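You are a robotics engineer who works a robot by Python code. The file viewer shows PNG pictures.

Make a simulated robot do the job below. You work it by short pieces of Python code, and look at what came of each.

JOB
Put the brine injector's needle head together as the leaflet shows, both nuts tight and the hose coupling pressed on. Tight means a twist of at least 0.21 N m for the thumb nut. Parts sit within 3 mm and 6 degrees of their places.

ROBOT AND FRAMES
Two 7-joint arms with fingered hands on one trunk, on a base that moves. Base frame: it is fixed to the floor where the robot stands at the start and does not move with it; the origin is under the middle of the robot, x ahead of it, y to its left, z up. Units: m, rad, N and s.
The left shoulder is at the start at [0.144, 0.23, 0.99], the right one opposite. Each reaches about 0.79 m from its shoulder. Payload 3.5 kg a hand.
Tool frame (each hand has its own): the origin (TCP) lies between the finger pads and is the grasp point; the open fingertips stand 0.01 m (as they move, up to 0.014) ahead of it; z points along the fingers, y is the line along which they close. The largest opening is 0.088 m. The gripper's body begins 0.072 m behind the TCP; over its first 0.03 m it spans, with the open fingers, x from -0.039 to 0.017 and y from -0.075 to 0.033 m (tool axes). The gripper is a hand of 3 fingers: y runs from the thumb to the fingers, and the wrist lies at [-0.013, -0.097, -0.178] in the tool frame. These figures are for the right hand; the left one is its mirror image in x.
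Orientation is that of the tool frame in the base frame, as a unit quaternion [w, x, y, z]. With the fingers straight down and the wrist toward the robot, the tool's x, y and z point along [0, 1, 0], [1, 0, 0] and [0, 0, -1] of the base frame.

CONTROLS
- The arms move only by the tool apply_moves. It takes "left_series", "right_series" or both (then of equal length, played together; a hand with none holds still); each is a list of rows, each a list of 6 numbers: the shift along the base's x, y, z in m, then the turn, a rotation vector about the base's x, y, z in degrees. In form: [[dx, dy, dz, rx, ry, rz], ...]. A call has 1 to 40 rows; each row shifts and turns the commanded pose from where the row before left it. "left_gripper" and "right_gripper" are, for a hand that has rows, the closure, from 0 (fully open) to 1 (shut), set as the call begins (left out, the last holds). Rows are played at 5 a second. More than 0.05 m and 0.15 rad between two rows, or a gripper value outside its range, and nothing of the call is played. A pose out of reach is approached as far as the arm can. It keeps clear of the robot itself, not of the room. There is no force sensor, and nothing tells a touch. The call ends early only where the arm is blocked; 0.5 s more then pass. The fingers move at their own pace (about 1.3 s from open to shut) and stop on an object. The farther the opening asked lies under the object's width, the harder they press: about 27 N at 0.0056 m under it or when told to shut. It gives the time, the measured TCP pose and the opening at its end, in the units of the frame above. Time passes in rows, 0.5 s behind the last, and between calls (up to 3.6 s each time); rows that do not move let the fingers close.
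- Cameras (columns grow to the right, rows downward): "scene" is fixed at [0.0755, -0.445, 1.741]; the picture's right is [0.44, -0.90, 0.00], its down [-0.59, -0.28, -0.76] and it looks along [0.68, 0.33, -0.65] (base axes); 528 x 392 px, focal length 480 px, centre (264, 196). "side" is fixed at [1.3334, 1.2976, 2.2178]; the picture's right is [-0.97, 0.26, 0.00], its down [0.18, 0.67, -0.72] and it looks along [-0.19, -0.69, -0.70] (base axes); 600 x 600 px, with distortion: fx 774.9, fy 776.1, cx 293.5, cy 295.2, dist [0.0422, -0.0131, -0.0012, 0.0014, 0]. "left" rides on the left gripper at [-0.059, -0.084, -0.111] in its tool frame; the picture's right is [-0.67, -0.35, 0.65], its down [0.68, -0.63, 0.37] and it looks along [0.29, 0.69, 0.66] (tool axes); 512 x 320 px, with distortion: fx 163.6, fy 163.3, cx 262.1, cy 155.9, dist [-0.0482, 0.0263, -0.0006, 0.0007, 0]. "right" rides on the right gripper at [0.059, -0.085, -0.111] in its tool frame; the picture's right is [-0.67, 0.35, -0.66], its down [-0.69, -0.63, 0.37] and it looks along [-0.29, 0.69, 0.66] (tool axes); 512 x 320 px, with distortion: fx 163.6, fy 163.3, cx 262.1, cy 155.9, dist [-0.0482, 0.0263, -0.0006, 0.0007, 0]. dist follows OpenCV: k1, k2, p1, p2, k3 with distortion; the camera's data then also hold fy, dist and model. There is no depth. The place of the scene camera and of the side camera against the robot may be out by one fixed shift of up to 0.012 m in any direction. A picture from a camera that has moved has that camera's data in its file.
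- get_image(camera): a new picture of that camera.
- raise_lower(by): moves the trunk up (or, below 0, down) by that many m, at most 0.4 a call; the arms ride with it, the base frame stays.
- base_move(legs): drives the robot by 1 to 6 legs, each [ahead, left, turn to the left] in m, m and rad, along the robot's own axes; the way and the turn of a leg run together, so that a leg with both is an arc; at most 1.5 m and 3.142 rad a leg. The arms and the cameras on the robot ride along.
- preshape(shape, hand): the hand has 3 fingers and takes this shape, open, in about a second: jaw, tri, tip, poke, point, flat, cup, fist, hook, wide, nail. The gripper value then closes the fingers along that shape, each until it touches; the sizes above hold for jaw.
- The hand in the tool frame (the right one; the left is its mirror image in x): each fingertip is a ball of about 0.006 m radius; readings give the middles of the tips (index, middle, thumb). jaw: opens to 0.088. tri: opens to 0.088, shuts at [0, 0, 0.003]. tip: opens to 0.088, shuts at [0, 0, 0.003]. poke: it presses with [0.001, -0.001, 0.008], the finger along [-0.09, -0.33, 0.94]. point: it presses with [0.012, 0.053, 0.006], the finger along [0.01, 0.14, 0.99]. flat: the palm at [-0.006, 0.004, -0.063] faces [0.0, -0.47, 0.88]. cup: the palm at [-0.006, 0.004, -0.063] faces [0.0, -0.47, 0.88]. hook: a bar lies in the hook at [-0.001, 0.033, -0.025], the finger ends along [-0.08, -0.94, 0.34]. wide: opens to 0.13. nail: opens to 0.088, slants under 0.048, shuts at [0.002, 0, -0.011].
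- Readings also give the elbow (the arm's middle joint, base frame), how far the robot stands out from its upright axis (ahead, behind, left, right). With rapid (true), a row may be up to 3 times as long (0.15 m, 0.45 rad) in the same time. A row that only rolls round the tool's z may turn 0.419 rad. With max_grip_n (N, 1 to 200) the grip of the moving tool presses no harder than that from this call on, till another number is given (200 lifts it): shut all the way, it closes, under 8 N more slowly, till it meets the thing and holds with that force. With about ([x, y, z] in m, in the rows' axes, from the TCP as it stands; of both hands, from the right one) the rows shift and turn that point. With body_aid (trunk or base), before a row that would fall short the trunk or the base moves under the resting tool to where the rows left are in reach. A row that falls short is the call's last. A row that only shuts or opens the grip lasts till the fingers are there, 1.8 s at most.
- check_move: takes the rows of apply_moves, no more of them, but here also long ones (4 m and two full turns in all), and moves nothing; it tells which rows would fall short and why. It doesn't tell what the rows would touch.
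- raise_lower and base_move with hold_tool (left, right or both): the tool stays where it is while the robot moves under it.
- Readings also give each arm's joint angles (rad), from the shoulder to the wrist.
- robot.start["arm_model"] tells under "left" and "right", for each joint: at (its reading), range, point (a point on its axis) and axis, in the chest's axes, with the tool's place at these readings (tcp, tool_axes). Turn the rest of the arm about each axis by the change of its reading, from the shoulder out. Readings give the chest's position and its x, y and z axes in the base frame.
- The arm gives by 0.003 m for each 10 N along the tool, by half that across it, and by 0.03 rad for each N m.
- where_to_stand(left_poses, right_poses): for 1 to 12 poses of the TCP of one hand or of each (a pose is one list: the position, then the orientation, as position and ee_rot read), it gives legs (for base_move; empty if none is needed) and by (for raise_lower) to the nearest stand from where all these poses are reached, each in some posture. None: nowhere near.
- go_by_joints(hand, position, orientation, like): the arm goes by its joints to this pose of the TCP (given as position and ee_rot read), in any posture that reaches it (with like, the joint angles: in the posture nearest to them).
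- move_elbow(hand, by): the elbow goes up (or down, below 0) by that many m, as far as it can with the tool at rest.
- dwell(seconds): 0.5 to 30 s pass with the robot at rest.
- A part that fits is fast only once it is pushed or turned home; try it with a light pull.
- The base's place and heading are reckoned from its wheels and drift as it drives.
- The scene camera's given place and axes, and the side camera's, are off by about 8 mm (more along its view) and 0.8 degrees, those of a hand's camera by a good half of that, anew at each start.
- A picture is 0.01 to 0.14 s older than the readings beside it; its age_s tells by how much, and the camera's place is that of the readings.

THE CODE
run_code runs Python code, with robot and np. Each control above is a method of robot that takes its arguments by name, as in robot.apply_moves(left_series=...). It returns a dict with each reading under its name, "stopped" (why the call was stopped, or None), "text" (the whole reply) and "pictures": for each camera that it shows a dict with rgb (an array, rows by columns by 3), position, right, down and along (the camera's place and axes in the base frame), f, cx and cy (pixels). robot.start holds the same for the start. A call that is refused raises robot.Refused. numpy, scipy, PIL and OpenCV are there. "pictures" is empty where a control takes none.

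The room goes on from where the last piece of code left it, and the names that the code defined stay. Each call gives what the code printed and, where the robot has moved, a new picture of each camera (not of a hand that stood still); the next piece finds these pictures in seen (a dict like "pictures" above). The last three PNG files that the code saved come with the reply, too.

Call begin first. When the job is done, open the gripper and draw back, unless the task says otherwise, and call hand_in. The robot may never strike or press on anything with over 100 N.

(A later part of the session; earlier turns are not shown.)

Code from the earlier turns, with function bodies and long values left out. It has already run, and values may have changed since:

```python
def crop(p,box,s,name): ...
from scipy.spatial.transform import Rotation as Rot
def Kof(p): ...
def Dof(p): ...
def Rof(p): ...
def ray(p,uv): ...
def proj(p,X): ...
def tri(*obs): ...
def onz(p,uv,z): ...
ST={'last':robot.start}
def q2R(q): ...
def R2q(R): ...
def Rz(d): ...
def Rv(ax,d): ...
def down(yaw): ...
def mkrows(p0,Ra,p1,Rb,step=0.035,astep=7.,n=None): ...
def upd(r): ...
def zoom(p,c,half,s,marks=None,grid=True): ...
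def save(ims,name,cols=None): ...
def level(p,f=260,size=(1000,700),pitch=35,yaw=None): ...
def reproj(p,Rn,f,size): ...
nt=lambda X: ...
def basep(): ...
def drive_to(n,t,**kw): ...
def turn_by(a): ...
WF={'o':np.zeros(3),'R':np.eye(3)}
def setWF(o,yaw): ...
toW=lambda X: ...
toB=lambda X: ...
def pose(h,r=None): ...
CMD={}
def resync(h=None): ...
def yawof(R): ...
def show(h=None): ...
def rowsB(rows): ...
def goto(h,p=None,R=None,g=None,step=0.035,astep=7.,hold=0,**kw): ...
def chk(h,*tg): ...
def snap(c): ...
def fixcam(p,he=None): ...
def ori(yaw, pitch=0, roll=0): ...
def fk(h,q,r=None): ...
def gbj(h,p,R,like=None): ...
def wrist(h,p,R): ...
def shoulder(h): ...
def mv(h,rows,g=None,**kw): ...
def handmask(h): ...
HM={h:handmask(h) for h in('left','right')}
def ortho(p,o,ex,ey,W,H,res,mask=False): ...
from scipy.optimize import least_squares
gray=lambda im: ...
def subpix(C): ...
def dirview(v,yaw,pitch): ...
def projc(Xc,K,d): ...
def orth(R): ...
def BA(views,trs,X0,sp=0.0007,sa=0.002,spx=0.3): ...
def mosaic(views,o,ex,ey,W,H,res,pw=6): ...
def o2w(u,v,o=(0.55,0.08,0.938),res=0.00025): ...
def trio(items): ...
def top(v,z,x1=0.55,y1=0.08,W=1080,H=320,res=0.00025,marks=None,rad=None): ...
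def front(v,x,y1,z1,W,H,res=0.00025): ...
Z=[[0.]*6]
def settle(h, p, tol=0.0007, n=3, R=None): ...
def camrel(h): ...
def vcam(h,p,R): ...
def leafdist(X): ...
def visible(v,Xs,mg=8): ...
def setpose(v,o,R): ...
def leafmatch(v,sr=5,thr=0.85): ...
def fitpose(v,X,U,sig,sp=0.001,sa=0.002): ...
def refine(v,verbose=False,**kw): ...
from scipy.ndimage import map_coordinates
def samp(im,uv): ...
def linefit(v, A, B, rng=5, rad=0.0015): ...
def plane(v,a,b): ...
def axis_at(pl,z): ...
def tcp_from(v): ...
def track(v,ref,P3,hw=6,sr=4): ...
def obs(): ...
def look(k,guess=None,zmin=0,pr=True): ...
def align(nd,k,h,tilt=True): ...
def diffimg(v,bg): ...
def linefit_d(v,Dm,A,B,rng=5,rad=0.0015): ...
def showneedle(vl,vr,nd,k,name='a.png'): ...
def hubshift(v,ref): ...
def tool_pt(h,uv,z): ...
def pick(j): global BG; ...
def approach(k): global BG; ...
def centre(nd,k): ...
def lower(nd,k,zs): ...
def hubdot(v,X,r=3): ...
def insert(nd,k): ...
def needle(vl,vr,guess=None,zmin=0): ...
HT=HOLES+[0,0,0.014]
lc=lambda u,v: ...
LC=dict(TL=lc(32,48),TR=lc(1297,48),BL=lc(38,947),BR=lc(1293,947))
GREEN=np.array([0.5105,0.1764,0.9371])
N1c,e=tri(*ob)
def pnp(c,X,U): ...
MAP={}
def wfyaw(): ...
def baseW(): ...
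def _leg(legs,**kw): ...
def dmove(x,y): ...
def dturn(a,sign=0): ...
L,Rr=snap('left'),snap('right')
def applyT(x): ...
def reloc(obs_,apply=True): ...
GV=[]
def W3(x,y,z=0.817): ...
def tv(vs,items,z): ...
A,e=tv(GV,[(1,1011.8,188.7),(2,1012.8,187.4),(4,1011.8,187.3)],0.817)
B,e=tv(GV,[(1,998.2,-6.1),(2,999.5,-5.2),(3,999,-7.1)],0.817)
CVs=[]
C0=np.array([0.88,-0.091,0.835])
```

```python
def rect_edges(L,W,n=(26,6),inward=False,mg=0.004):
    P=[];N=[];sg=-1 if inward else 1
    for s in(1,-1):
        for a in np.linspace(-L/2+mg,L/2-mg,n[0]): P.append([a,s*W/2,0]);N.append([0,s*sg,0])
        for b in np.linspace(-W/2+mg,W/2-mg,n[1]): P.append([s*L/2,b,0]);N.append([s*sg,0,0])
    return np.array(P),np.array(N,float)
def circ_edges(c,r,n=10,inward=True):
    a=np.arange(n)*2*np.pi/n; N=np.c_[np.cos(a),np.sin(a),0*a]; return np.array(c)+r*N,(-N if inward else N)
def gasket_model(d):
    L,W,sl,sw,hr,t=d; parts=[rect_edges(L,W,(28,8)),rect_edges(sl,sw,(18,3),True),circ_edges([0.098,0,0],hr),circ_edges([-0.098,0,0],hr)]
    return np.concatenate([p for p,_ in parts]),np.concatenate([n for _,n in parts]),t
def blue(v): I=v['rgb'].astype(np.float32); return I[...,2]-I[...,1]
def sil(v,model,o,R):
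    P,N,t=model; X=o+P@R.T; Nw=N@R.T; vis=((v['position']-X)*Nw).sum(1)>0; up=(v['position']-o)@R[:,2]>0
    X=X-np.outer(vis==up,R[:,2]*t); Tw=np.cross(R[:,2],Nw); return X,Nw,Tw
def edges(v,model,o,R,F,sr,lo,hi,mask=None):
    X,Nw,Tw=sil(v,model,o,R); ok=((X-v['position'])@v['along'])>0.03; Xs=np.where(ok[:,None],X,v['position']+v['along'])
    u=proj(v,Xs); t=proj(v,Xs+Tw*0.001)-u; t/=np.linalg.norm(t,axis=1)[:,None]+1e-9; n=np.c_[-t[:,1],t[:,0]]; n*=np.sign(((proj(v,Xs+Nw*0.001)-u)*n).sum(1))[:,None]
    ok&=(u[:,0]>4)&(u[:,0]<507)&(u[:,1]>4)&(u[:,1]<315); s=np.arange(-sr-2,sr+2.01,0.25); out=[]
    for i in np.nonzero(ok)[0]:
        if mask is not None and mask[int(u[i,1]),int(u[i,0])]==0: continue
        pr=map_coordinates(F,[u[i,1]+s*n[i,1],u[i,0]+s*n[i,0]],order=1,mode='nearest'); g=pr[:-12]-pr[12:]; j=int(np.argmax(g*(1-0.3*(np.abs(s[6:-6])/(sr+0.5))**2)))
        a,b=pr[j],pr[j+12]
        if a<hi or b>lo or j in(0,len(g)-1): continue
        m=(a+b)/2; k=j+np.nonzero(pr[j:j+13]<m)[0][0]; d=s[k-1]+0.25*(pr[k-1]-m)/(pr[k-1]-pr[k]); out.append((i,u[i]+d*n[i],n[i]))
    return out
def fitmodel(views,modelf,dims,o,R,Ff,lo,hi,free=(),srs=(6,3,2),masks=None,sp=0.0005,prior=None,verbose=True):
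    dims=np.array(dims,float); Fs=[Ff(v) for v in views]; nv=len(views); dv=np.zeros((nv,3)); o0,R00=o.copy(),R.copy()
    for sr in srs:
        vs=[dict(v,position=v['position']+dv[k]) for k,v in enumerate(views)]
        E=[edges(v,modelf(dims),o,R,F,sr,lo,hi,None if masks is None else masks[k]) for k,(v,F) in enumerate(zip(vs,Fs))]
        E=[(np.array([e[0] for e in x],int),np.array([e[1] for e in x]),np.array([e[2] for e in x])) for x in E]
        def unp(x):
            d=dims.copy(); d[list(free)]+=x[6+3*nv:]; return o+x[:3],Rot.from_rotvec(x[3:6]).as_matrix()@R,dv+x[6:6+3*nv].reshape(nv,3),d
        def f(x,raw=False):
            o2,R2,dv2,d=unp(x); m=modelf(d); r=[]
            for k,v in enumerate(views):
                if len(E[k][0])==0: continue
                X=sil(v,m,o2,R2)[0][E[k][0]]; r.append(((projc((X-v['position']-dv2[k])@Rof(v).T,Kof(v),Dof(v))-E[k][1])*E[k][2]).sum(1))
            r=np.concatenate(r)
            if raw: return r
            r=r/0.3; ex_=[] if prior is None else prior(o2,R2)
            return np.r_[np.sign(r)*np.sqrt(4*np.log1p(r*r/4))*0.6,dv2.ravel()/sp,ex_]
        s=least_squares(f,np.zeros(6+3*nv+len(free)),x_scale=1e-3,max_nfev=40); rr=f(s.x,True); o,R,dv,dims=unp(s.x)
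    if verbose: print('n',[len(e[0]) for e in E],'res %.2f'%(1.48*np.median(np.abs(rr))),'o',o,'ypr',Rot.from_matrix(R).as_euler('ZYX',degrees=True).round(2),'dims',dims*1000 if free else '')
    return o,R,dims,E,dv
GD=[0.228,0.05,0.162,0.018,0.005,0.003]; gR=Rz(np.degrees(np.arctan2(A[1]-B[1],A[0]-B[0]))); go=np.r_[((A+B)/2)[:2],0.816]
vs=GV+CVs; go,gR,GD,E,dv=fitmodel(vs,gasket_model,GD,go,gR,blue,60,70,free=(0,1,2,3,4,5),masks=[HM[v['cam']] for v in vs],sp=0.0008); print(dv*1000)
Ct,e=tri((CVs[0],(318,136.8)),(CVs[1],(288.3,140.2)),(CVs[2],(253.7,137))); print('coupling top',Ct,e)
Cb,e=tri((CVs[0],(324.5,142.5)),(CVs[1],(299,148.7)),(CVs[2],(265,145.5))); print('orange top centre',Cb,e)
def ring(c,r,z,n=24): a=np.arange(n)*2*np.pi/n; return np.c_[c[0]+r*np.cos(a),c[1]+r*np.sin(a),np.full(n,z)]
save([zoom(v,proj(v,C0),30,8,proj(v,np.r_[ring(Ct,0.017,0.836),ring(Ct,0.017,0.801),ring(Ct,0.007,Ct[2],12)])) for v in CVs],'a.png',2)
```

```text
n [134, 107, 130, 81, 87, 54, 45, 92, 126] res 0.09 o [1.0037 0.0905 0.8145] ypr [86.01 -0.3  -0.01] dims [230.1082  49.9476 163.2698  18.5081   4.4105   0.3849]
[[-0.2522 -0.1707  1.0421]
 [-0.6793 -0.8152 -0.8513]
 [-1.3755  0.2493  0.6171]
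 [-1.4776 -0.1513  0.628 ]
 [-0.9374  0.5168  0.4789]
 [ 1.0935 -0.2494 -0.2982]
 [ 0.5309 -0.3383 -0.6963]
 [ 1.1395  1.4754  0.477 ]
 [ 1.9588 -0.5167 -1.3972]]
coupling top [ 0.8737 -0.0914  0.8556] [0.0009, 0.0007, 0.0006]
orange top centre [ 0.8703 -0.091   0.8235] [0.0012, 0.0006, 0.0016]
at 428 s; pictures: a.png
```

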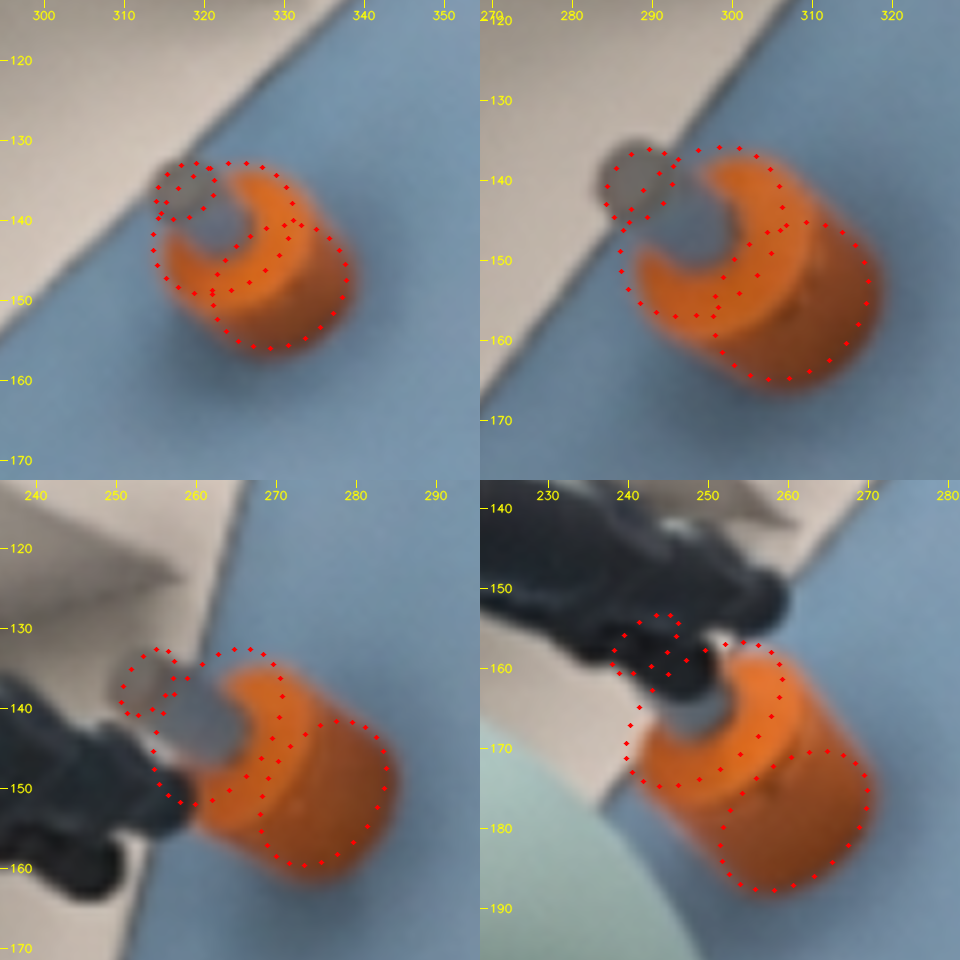

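```python
upd(robot.preshape(shape='tri',hand='right'))
GD=np.array([0.230,0.050,0.163,0.0185,0.0045,0.0004])
goto('right',[go[0],go[1],0.87],down(176.0),g=0.2,hold=2); show('right')
goto('right',[go[0],go[1],0.83],step=0.01,hold=2); show('right')
def gfit(views,o,R,srs=(6,3,2),masks=None,**kw): return fitmodel(views,gasket_model,GD,o,R,blue,60,70,srs=srs,masks=masks,**kw)
def intool(v,o,R): p,Rt=tcp_from(v); return Rt.T@(o-p),Rt.T@R
vr=snap('right'); vl=snap('left'); o1,R1,_,E,dv=gfit([vr],go,gR,sp=1e-5); t,Rt=intool(vr,o1,R1); print('in tool',t*1000,Rt[:,0],Rt[:,2])
def tipsW(h,v=None):
    p,R=pose(h) if v is None else tcp_from(v); return p+np.array(ST['last'][h+'_fingertips'])@R.T
print(tipsW('right'))
save([zoom(vl,proj(vl,go+[0,0,0.01]),(70,50),6,proj(vl,tipsW('right'))),zoom(vr,(256,190),(140,100),3,np.r_[E[0][1],proj(vr,tipsW('right',vr))])],'a.png')
```

```text
right p [1.006  0.0911 0.8712] err mm [2.3 0.6 1.2] z [-0.0017 -0.001  -1.    ] yaw 175.77 w 0.0689 q [ 1.35  0.98 -1.3   2.28  1.3  -1.89  2.3 ] elb [1.13 0.38 1.08]
right p [1.0065 0.09   0.8319] err mm [ 2.8 -0.6  1.9] z [-0.0017 -0.001  -1.    ] yaw 175.77 w 0.0704 q [ 1.26  0.93 -1.34  2.23  1.16 -1.84  2.28] elb [1.13 0.38 1.05]
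n [108] res 0.25 o [1.0052 0.0891 0.815 ] ypr [86.1   0.02  0.1 ] dims 
in tool [-0.2318  2.185  16.458 ] [-1.      0.0028  0.0002] [-0.0002  0.0007 -1.    ]
[[0.9655 0.0852 0.828 ]
 [0.9656 0.0996 0.8288]
 [1.0481 0.087  0.8279]]
at 432 s; pictures: scene, right, side, a.png
```

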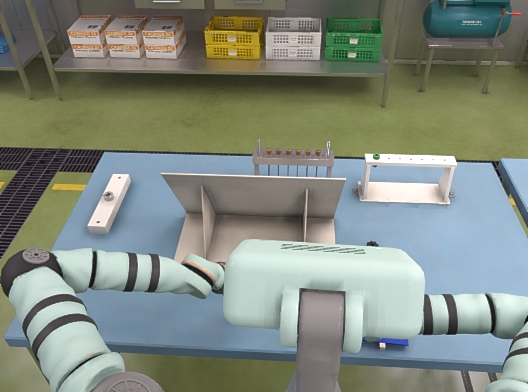

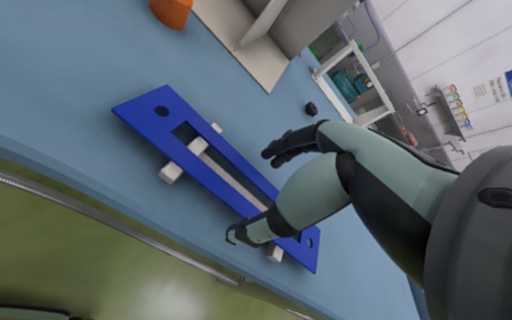

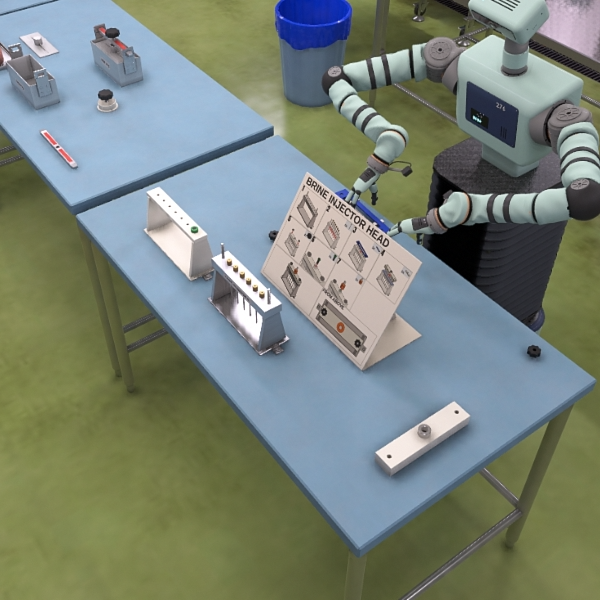

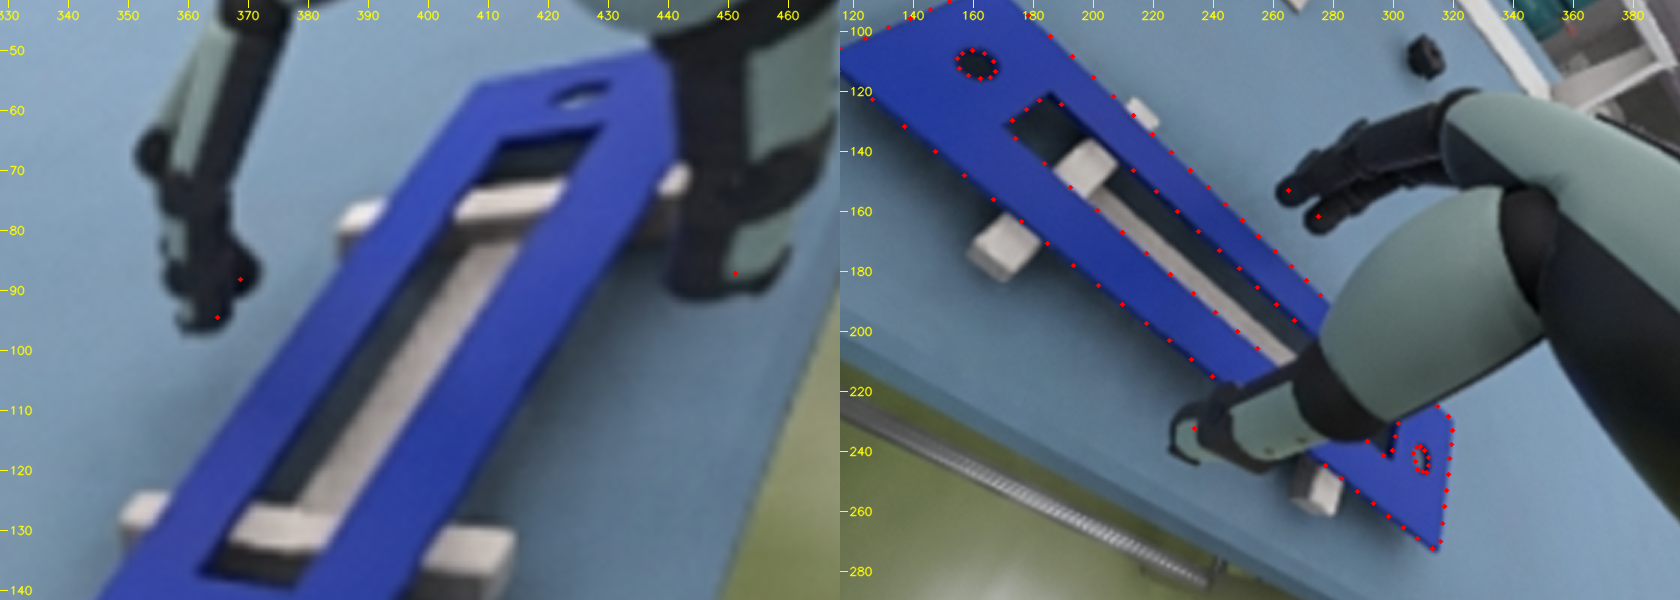

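```python
def servo_tool(h,fitf,target,n=3,tol=0.0007,step=0.006):
    for i in range(n+1):
        v=snap(h); t,Rt=fitf(v); e=t-np.array(target); print('in tool',np.round(t*1000,1))
        if np.abs(e).max()<tol or i==n: break
        goto(h,CMD[h][0]+CMD[h][1]@e*(1 if np.abs(e).max()>0.002 else 0.7),step=step,hold=1)
    return v,t,Rt
def gtool(v):
    o1,R1,_,E,_=gfit([v],go,gR,sp=1e-5,verbose=False); return intool(v,o1,R1)
mv('right',Z,0.28)
v,t,Rt=servo_tool('right',gtool,[0,0,0.0008]); print(ST['last']['right_width'],ST['last']['right_fingertips'])
mv('right',Z,1.0,max_grip_n=7); r=mv('right',Z*3); print(r['right_width'],r['right_fingertips'])
vr=snap('right'); t,Rt=gtool(vr); print(t*1000,Rt[:,0],Rt[:,2]); vl=snap('left')
save([zoom(vl,proj(vl,go+[0,0,0.01]),(70,50),6),zoom(vr,(256,190),(70,50),6)],'a.png')
```

```text
in tool [-0.   2.3 16.7]
LOW ELBOW [1.1381 0.3766 1.0421]
in tool [ 0.3 -1.   1.4]
LOW ELBOW [1.1381 0.3766 1.0421]
in tool [ 0.2 -0.7  0.8]
0.0638 [[0.0066, 0.0365, 0.0025], [-0.0067, 0.0371, 0.003], [0.0001, -0.0376, 0.0031]]
LOW ELBOW [1.1381 0.3766 1.0421]
LOW ELBOW [1.1381 0.3766 1.0421]
0.0449 [[0.007, 0.0277, 0.0028], [-0.0071, 0.0273, 0.0027], [0.0001, -0.0315, 0.0015]]
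[ 0.0761 -1.4081  0.5146] [-1.      0.0008 -0.0047] [ 0.0047 -0.0003 -1.    ]
at 436 s; pictures: scene, right, side, a.png
```

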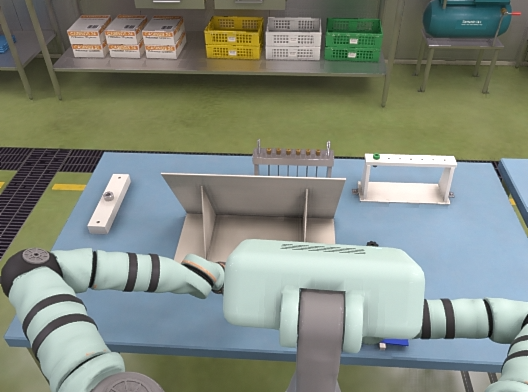

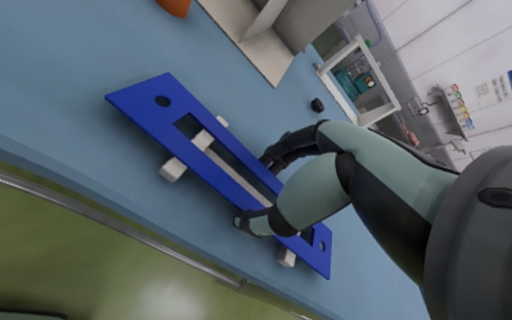

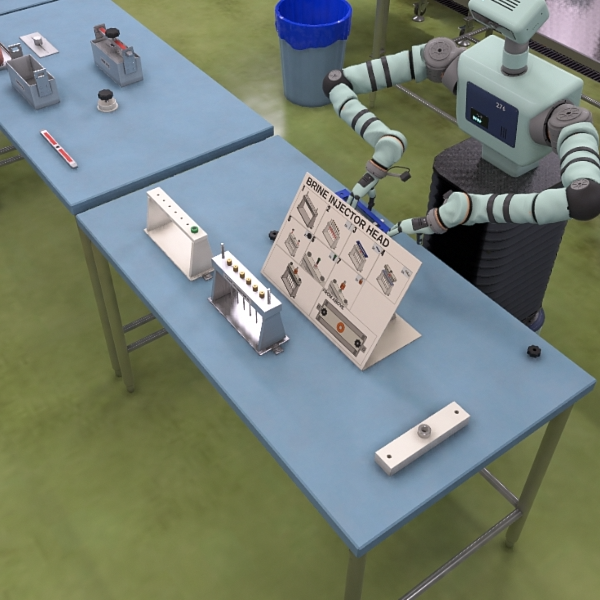

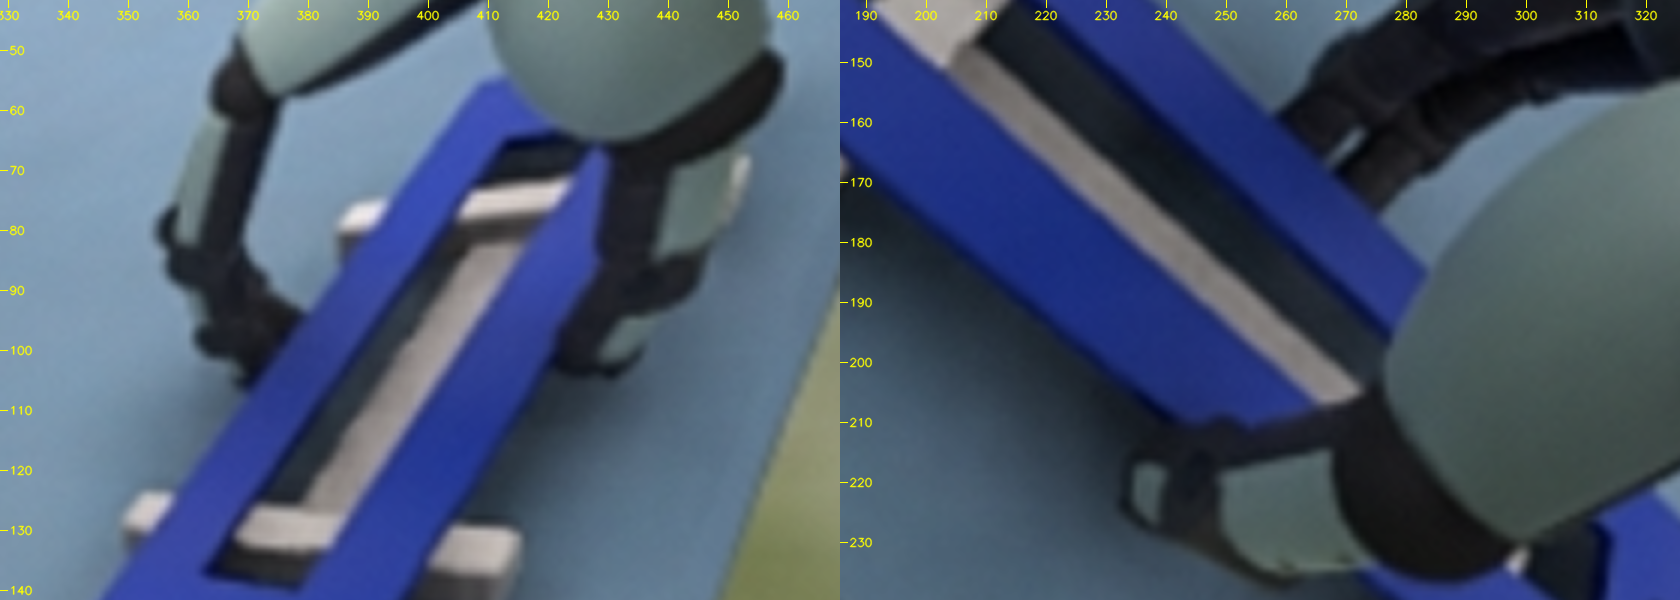

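```python
GH=(t,Rt)
def held(v,guess,fit=None,**kw):
    p,R=tcp_from(v); o1,R1,_,E,_=(fit or gfit)([v],p+R@guess[0],R@guess[1],sp=1e-5,verbose=False,**kw); t,Rt=intool(v,o1,R1)
    print('held',np.round(t*1000,1),'rot deg',np.round(Rot.from_matrix(Rt@np.diag([-1,1,-1.])).as_rotvec(degrees=True),2),'n',len(E[0][0]),'w',ST['last'][v['cam']+'_width']); return (t,Rt),o1,R1
p=CMD['right'][0].copy(); goto('right',p+[0,0,0.015],step=0.004,hold=1); GH,_,_=held(snap('right'),GH)
mv('right',[[0,0.012,0,0,0,0],[0,-0.012,0,0,0,0],[0.012,0,0,0,0,0],[-0.012,0,0,0,0,0],[0,0,0.012,0,0,0],[0,0,-0.012,0,0,0]]*2); GH,_,_=held(snap('right'),GH)
upd(robot.dwell(seconds=10)); GH,_,_=held(snap('right'),GH); print(ST['last']['right_fingertips'])
vl=snap('left'); save([zoom(vl,proj(vl,go+[0,0,0.02]),(80,70),5)],'a.png')
```

```text
held [-0.  -1.5  0.4] rot deg [-0.1   0.78 -0.06] n 91 w 0.0449
held [-0.1 -1.4  0.5] rot deg [ 0.42 -0.5  -0.42] n 88 w 0.0445
held [ 0.2 -1.4  0.8] rot deg [-0.13 -0.95 -0.41] n 97 w 0.0448
[[0.007, 0.0277, 0.0028], [-0.0071, 0.0273, 0.0027], [0.0003, -0.0307, 0.0032]]
at 450 s; pictures: scene, right, side, a.png
```

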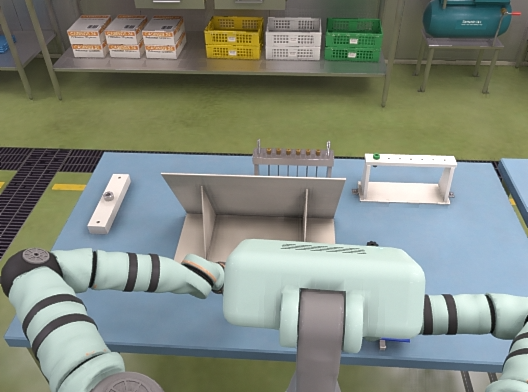

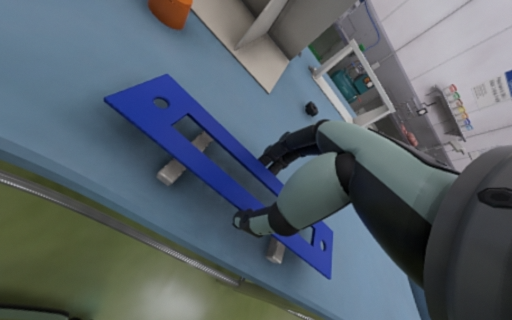

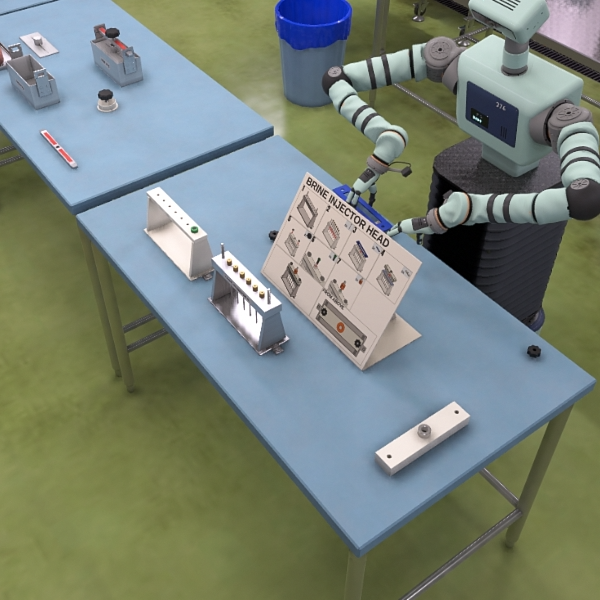

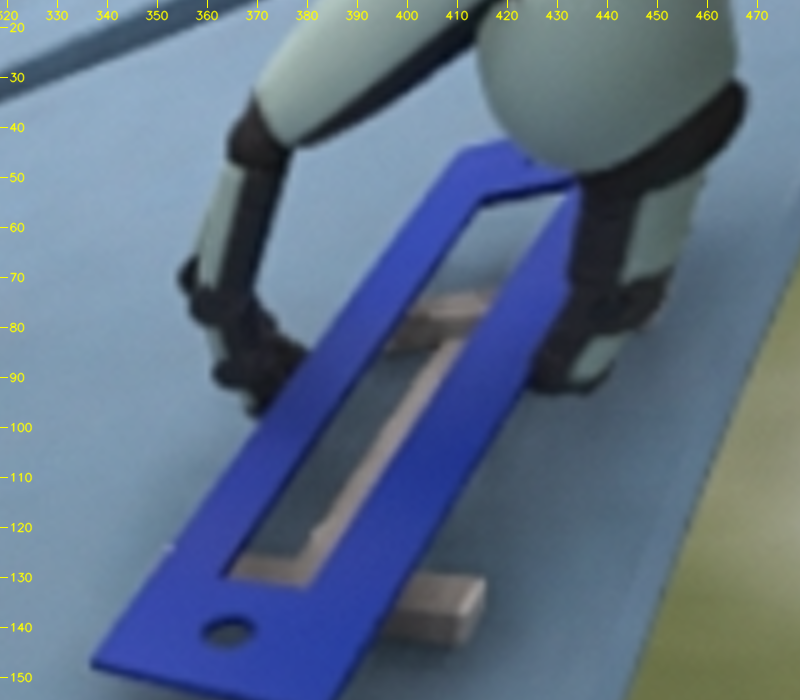

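```python
goto('right',[1.0,0.11,0.92],step=0.015); goto('right',[0.99,0.21,1.02],down(180),step=0.02); GH,_,_=held(snap('right'),GH)
goto('left',[0.96,-0.13,0.94],step=0.02); goto('left',[0.90,-0.092,0.94],down(180),g=0.3)
goto('left',[0.874,-0.0914,0.89],step=0.015,hold=2); v1=snap('left'); show('left')
CC=np.array([0.8745,-0.0914])
cm=lambda c,z0: np.r_[ring(c,0.0175,z0+0.031),ring(c,0.0175,z0),ring(c,0.0075,z0+0.056,12)]
save([zoom(v1,proj(v1,C0),35,8,proj(v1,cm(CC,0.80)))],'a.png')
```

```text
held [ 0.1 -1.5  0.9] rot deg [-0.09 -1.02 -0.51] n 109 w 0.0447
left p [ 0.8778 -0.0902  0.8927] err mm [3.8 1.2 2.7] z [-0.0011  0.0017 -1.    ] yaw -179.94 w 0.0646 q [ 1.89  0.76 -1.79  1.7   1.37 -1.2   1.94] elb [ 1.09 -0.34  1.19]
at 459 s; pictures: scene, right, left, side, a.png
```

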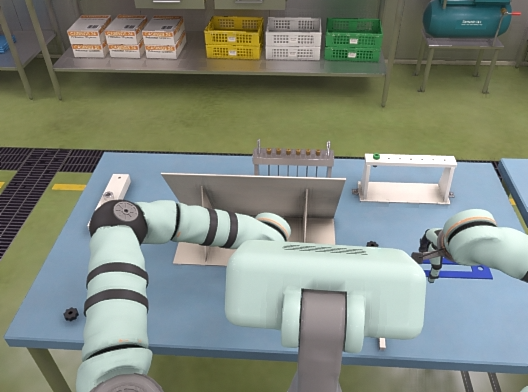

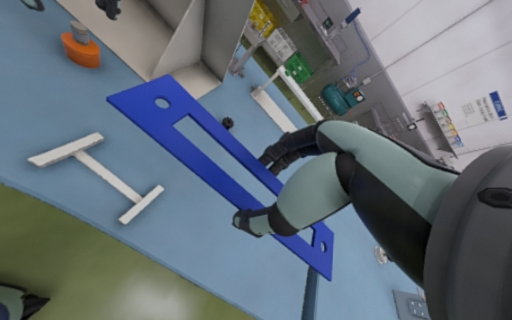

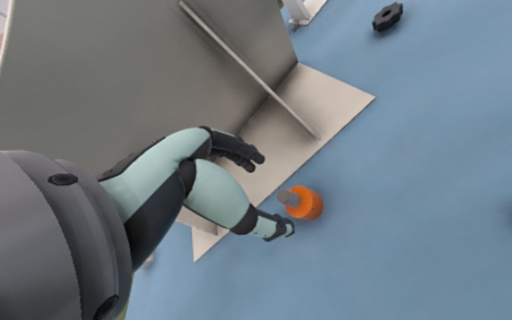

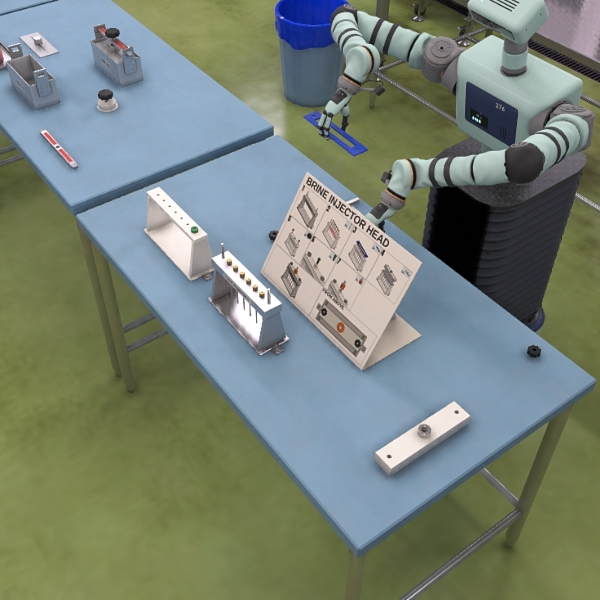

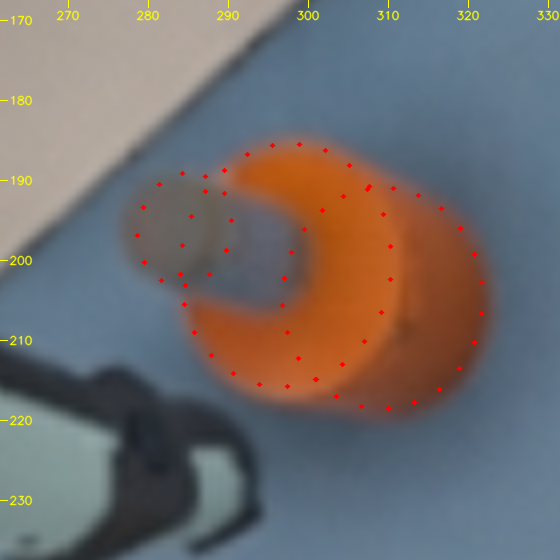

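```python
off=pose('left')[0]-CMD['left'][0]
goto('left',np.r_[CC+[0.0005,-0.0005],0.822]-off,step=0.012,hold=2); show('left'); va=snap('left')
mv('left',Z,1.0,max_grip_n=7); r=mv('left',Z*3); print(r['left_width'],r['left_fingertips']); vb=snap('left'); ZC=pose('left')[0][2]
goto('left',CMD['left'][0]+[0,0,0.02],step=0.005,hold=1); vc=snap('left')
save([zoom(v,(265,185),45,5.5) for v in (va,vb,vc)],'a.png')
```

```text
left p [ 0.8728 -0.0948  0.8202] err mm [ 1.6 -1.6  0.9] z [-0.0011  0.0017 -1.    ] yaw -179.94 w 0.0646 q [ 1.74  0.69 -1.81  1.62  1.19 -1.14  1.98] elb [ 1.08 -0.33  1.14]
0.0269 [[-0.0069, 0.0181, 0.0043], [0.0063, 0.0164, 0.0033], [0.0002, -0.0247, 0.0031]]
at 465 s; pictures: scene, left, side, a.png
```

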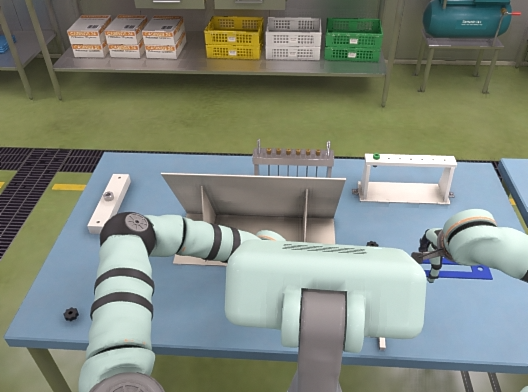

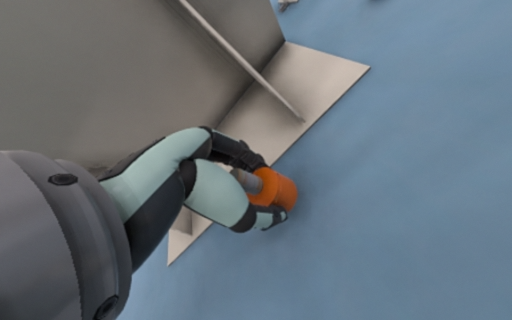

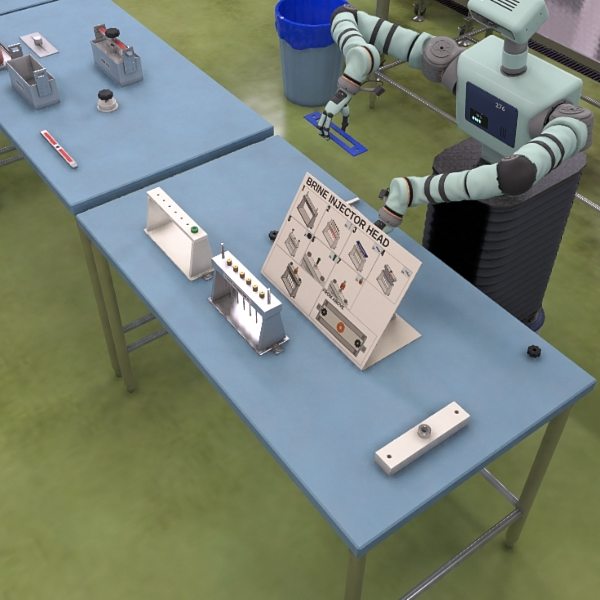

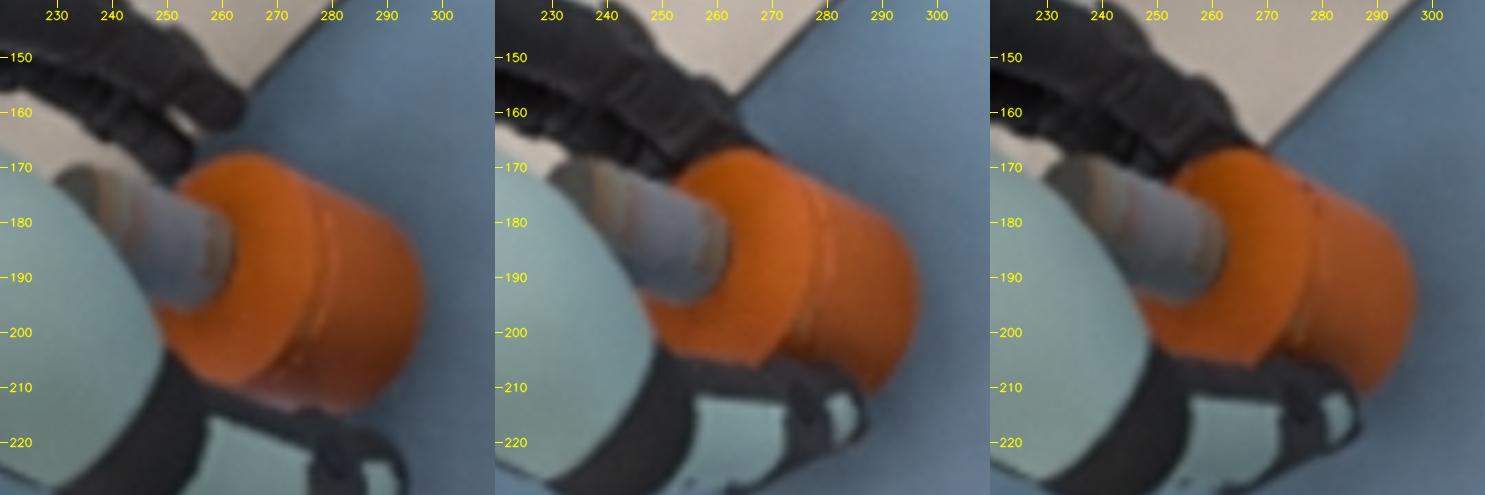

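```python
goto('left',[0.93,-0.11,0.92],step=0.015); goto('left',[1.0,-0.23,1.12],step=0.025); goto('right',[1.0,0.19,1.12],step=0.02)
GH,_,_=held(snap('right'),GH)
dmove(1.66,-0.03); GH,_,_=held(snap('right'),GH)
dmove(1.66,-1.2); dturn(180); GH,_,_=held(snap('right'),GH)
dmove(0.75,-1.2); GH,_,_=held(snap('right'),GH); show()
```

```text
held [-0.1 -1.6  0.8] rot deg [-0.12 -1.45 -0.19] n 109 w 0.0447
base [   1.667   -0.027 -179.944]
held [ 0.3 -1.8  0.8] rot deg [-0.57 -1.58 -0.46] n 106 w 0.0443
base [  1.639  -1.235 178.91 ]
base [   1.638   -1.229 -179.886]
held [ 0.3 -1.4  0.8] rot deg [ 0.01 -1.59  0.22] n 68 w 0.0443
base [   0.747   -1.201 -179.084]
held [-0.7 -2.   0.3] rot deg [-0.3  -1.35 -1.13] n 78 w 0.0444
left p [ 0.2904 -1.4108  1.1193] err mm [0. 0. 0.] z [-0.0011  0.0017 -1.    ] yaw -179.27 w 0.0273 q [ 2.35  1.5  -1.68  2.2   2.   -1.52  1.65] elb [ 0.54 -1.66  1.29]
right p [ 0.2833 -0.9899  1.1213] err mm [0. 0. 0.] z [ 0.0028 -0.0006 -1.    ] yaw -179.11 w 0.0444 q [ 1.71  1.47 -0.9   2.18  2.09 -1.9   1.75] elb [ 0.5  -0.73  1.22]
at 485 s; pictures: scene, right, left, side
```

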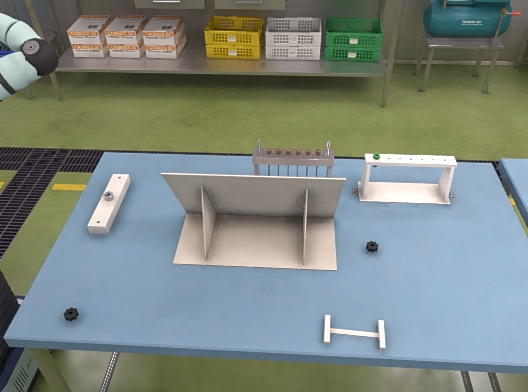

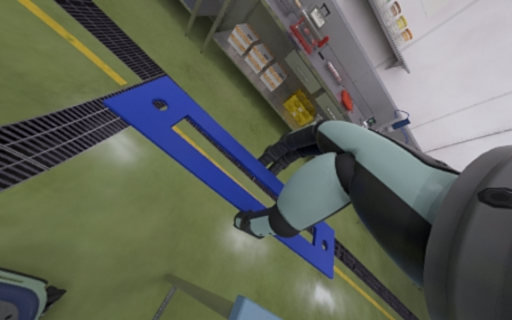

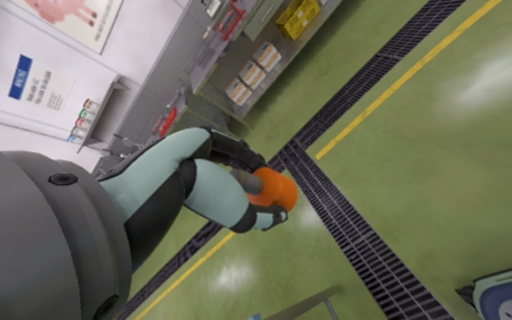

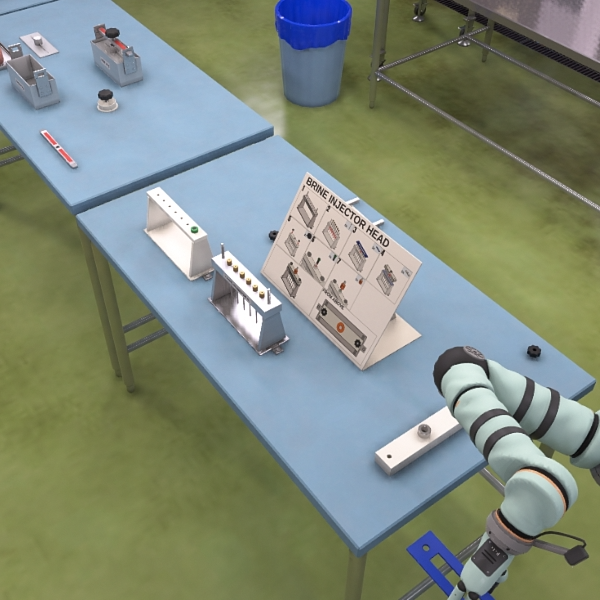

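```python
dmove(-0.2,-1.2); dturn(90); dmove(-0.2,0.0); dturn(0)
L,Rr=snap('left'),snap('right'); GH,_,_=held(Rr,GH)
pp=np.array([LC['TL'],LC['TR'],LC['BL'],LC['BR'],N1c,GREEN,HT[0],HT[5]])
save([zoom(L,(380,100),(132,100),4.5,proj(L,pp)),zoom(Rr,(200,100),(132,100),4.5,proj(Rr,pp))],'a.png',1)
```

```text
base [  -0.207   -1.192 -179.485]
base [-0.209 -1.193 91.42 ]
base [-0.199  0.039 91.362]
base [-0.2    0.033  1.924]
held [ 0.3 -0.7  0.9] rot deg [ 0.02 -2.08  0.21] n 101 w 0.0437
at 506 s; pictures: scene, right, left, side, a.png
```

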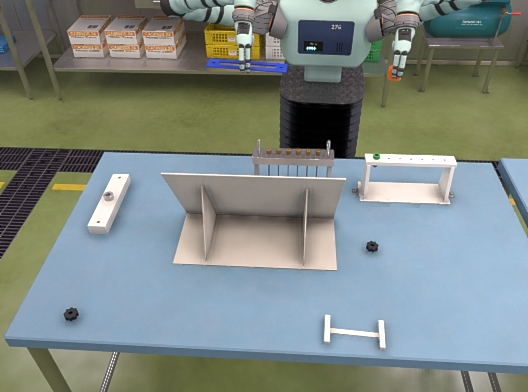

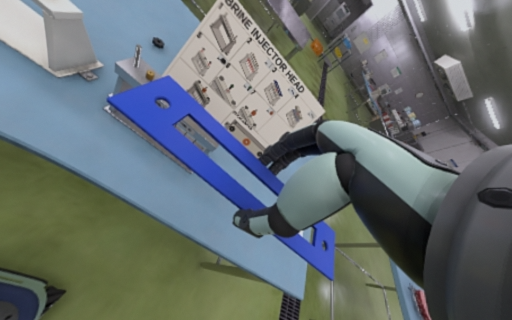

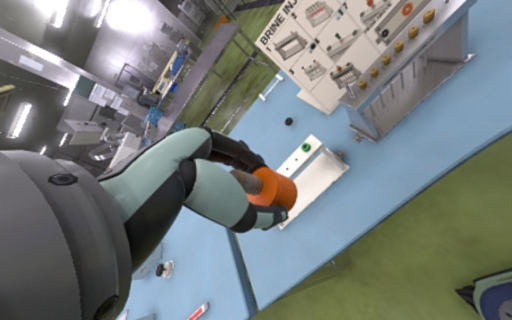

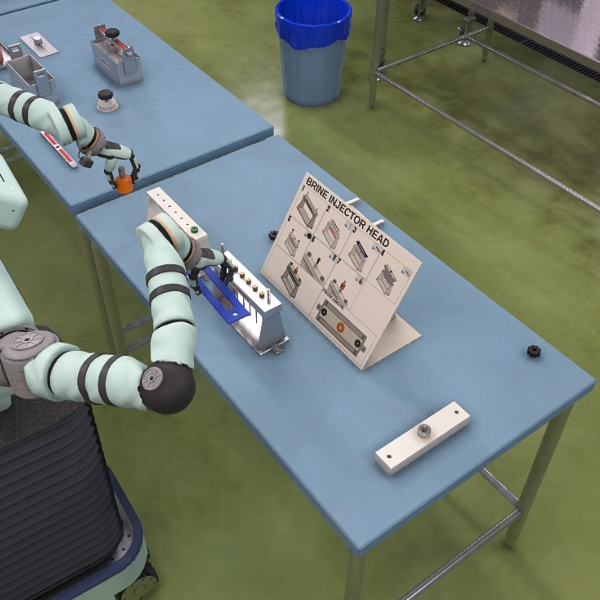

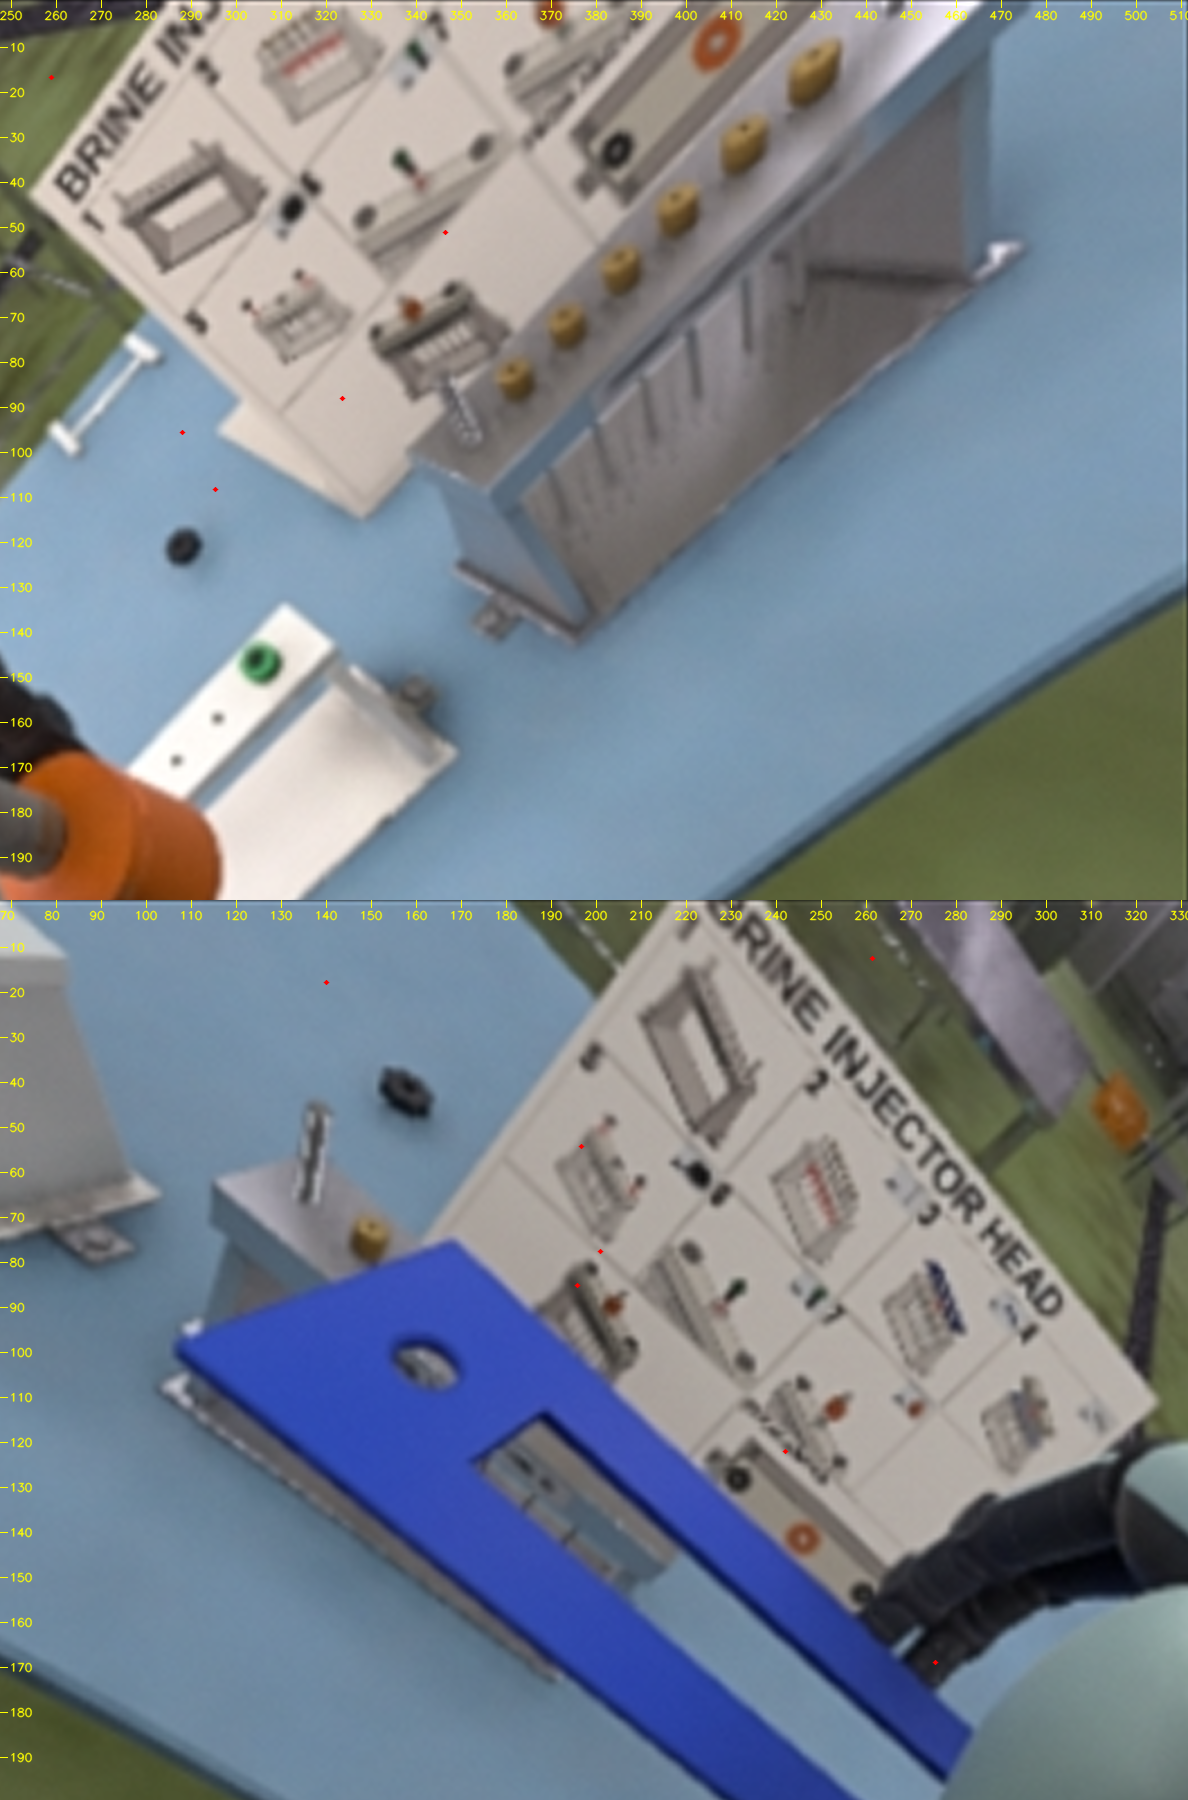

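```python
reloc([(L,LC['TL'],(253.7,42)),(L,LC['BL'],(327.7,114.3)),(L,N1c,(288.3,121)),(L,GREEN,(304.7,146)),(L,HT[0],(361,82.5)),(L,HT[5],(428,14.5)),(Rr,N1c,(157.7,42.5)),(Rr,LC['TR'],(325,111.5)),(Rr,HT[0],(150,73))]); print(baseW())
def finereloc(views,srs=(12,5)):
    for sr in srs:
        ob=[]
        for v in views:
            X,U=leafmatch(v,sr=sr,thr=0.8); ob+=[(v,x,u) for x,u in zip(X,U)]
        print(len(ob),end=' '); reloc(ob)
    print(baseW())
finereloc([L,Rr])
dturn(0); dmove(0.0,-0.04)
L,Rr=snap('left'),snap('right'); finereloc([L,Rr]); show()
```

```text
reloc [ 0.0971  0.0083 -5.0672] rms 0.83 max 2.82
[-0.1029  0.0416 -3.1434]
53 reloc [ 0.0015  0.0012 -0.0927] rms 0.24 max 0.91
53 reloc [-0.0001 -0.0005  0.0346] rms 0.28 max 1.13
[-0.1016  0.0423 -3.2015]
base [-0.101  0.044  0.064]
base [ 0.005 -0.042  0.064]
51 reloc [-0.0029  0.0027 -0.0887] rms 0.34 max 0.9
51 reloc [-0.      0.0001 -0.0075] rms 0.34 max 0.92
[ 0.0023 -0.0394 -0.0318]
left p [0.457  0.1624 1.1203] err mm [-0.  0.  0.] z [ 0.0027 -0.0007 -1.    ] yaw -0.17 w 0.0274 q [ 2.35  1.5  -1.67  2.2   2.   -1.52  1.65] elb [0.21 0.42 1.29]
right p [ 0.4561 -0.259   1.1218] err mm [-0.  0.  0.] z [ 0.  0. -1.] yaw -0.17 w 0.0437 q [ 1.71  1.47 -0.9   2.18  2.09 -1.9   1.75] elb [ 0.24 -0.52  1.22]
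at 509 s; pictures: scene, right, left, side
```

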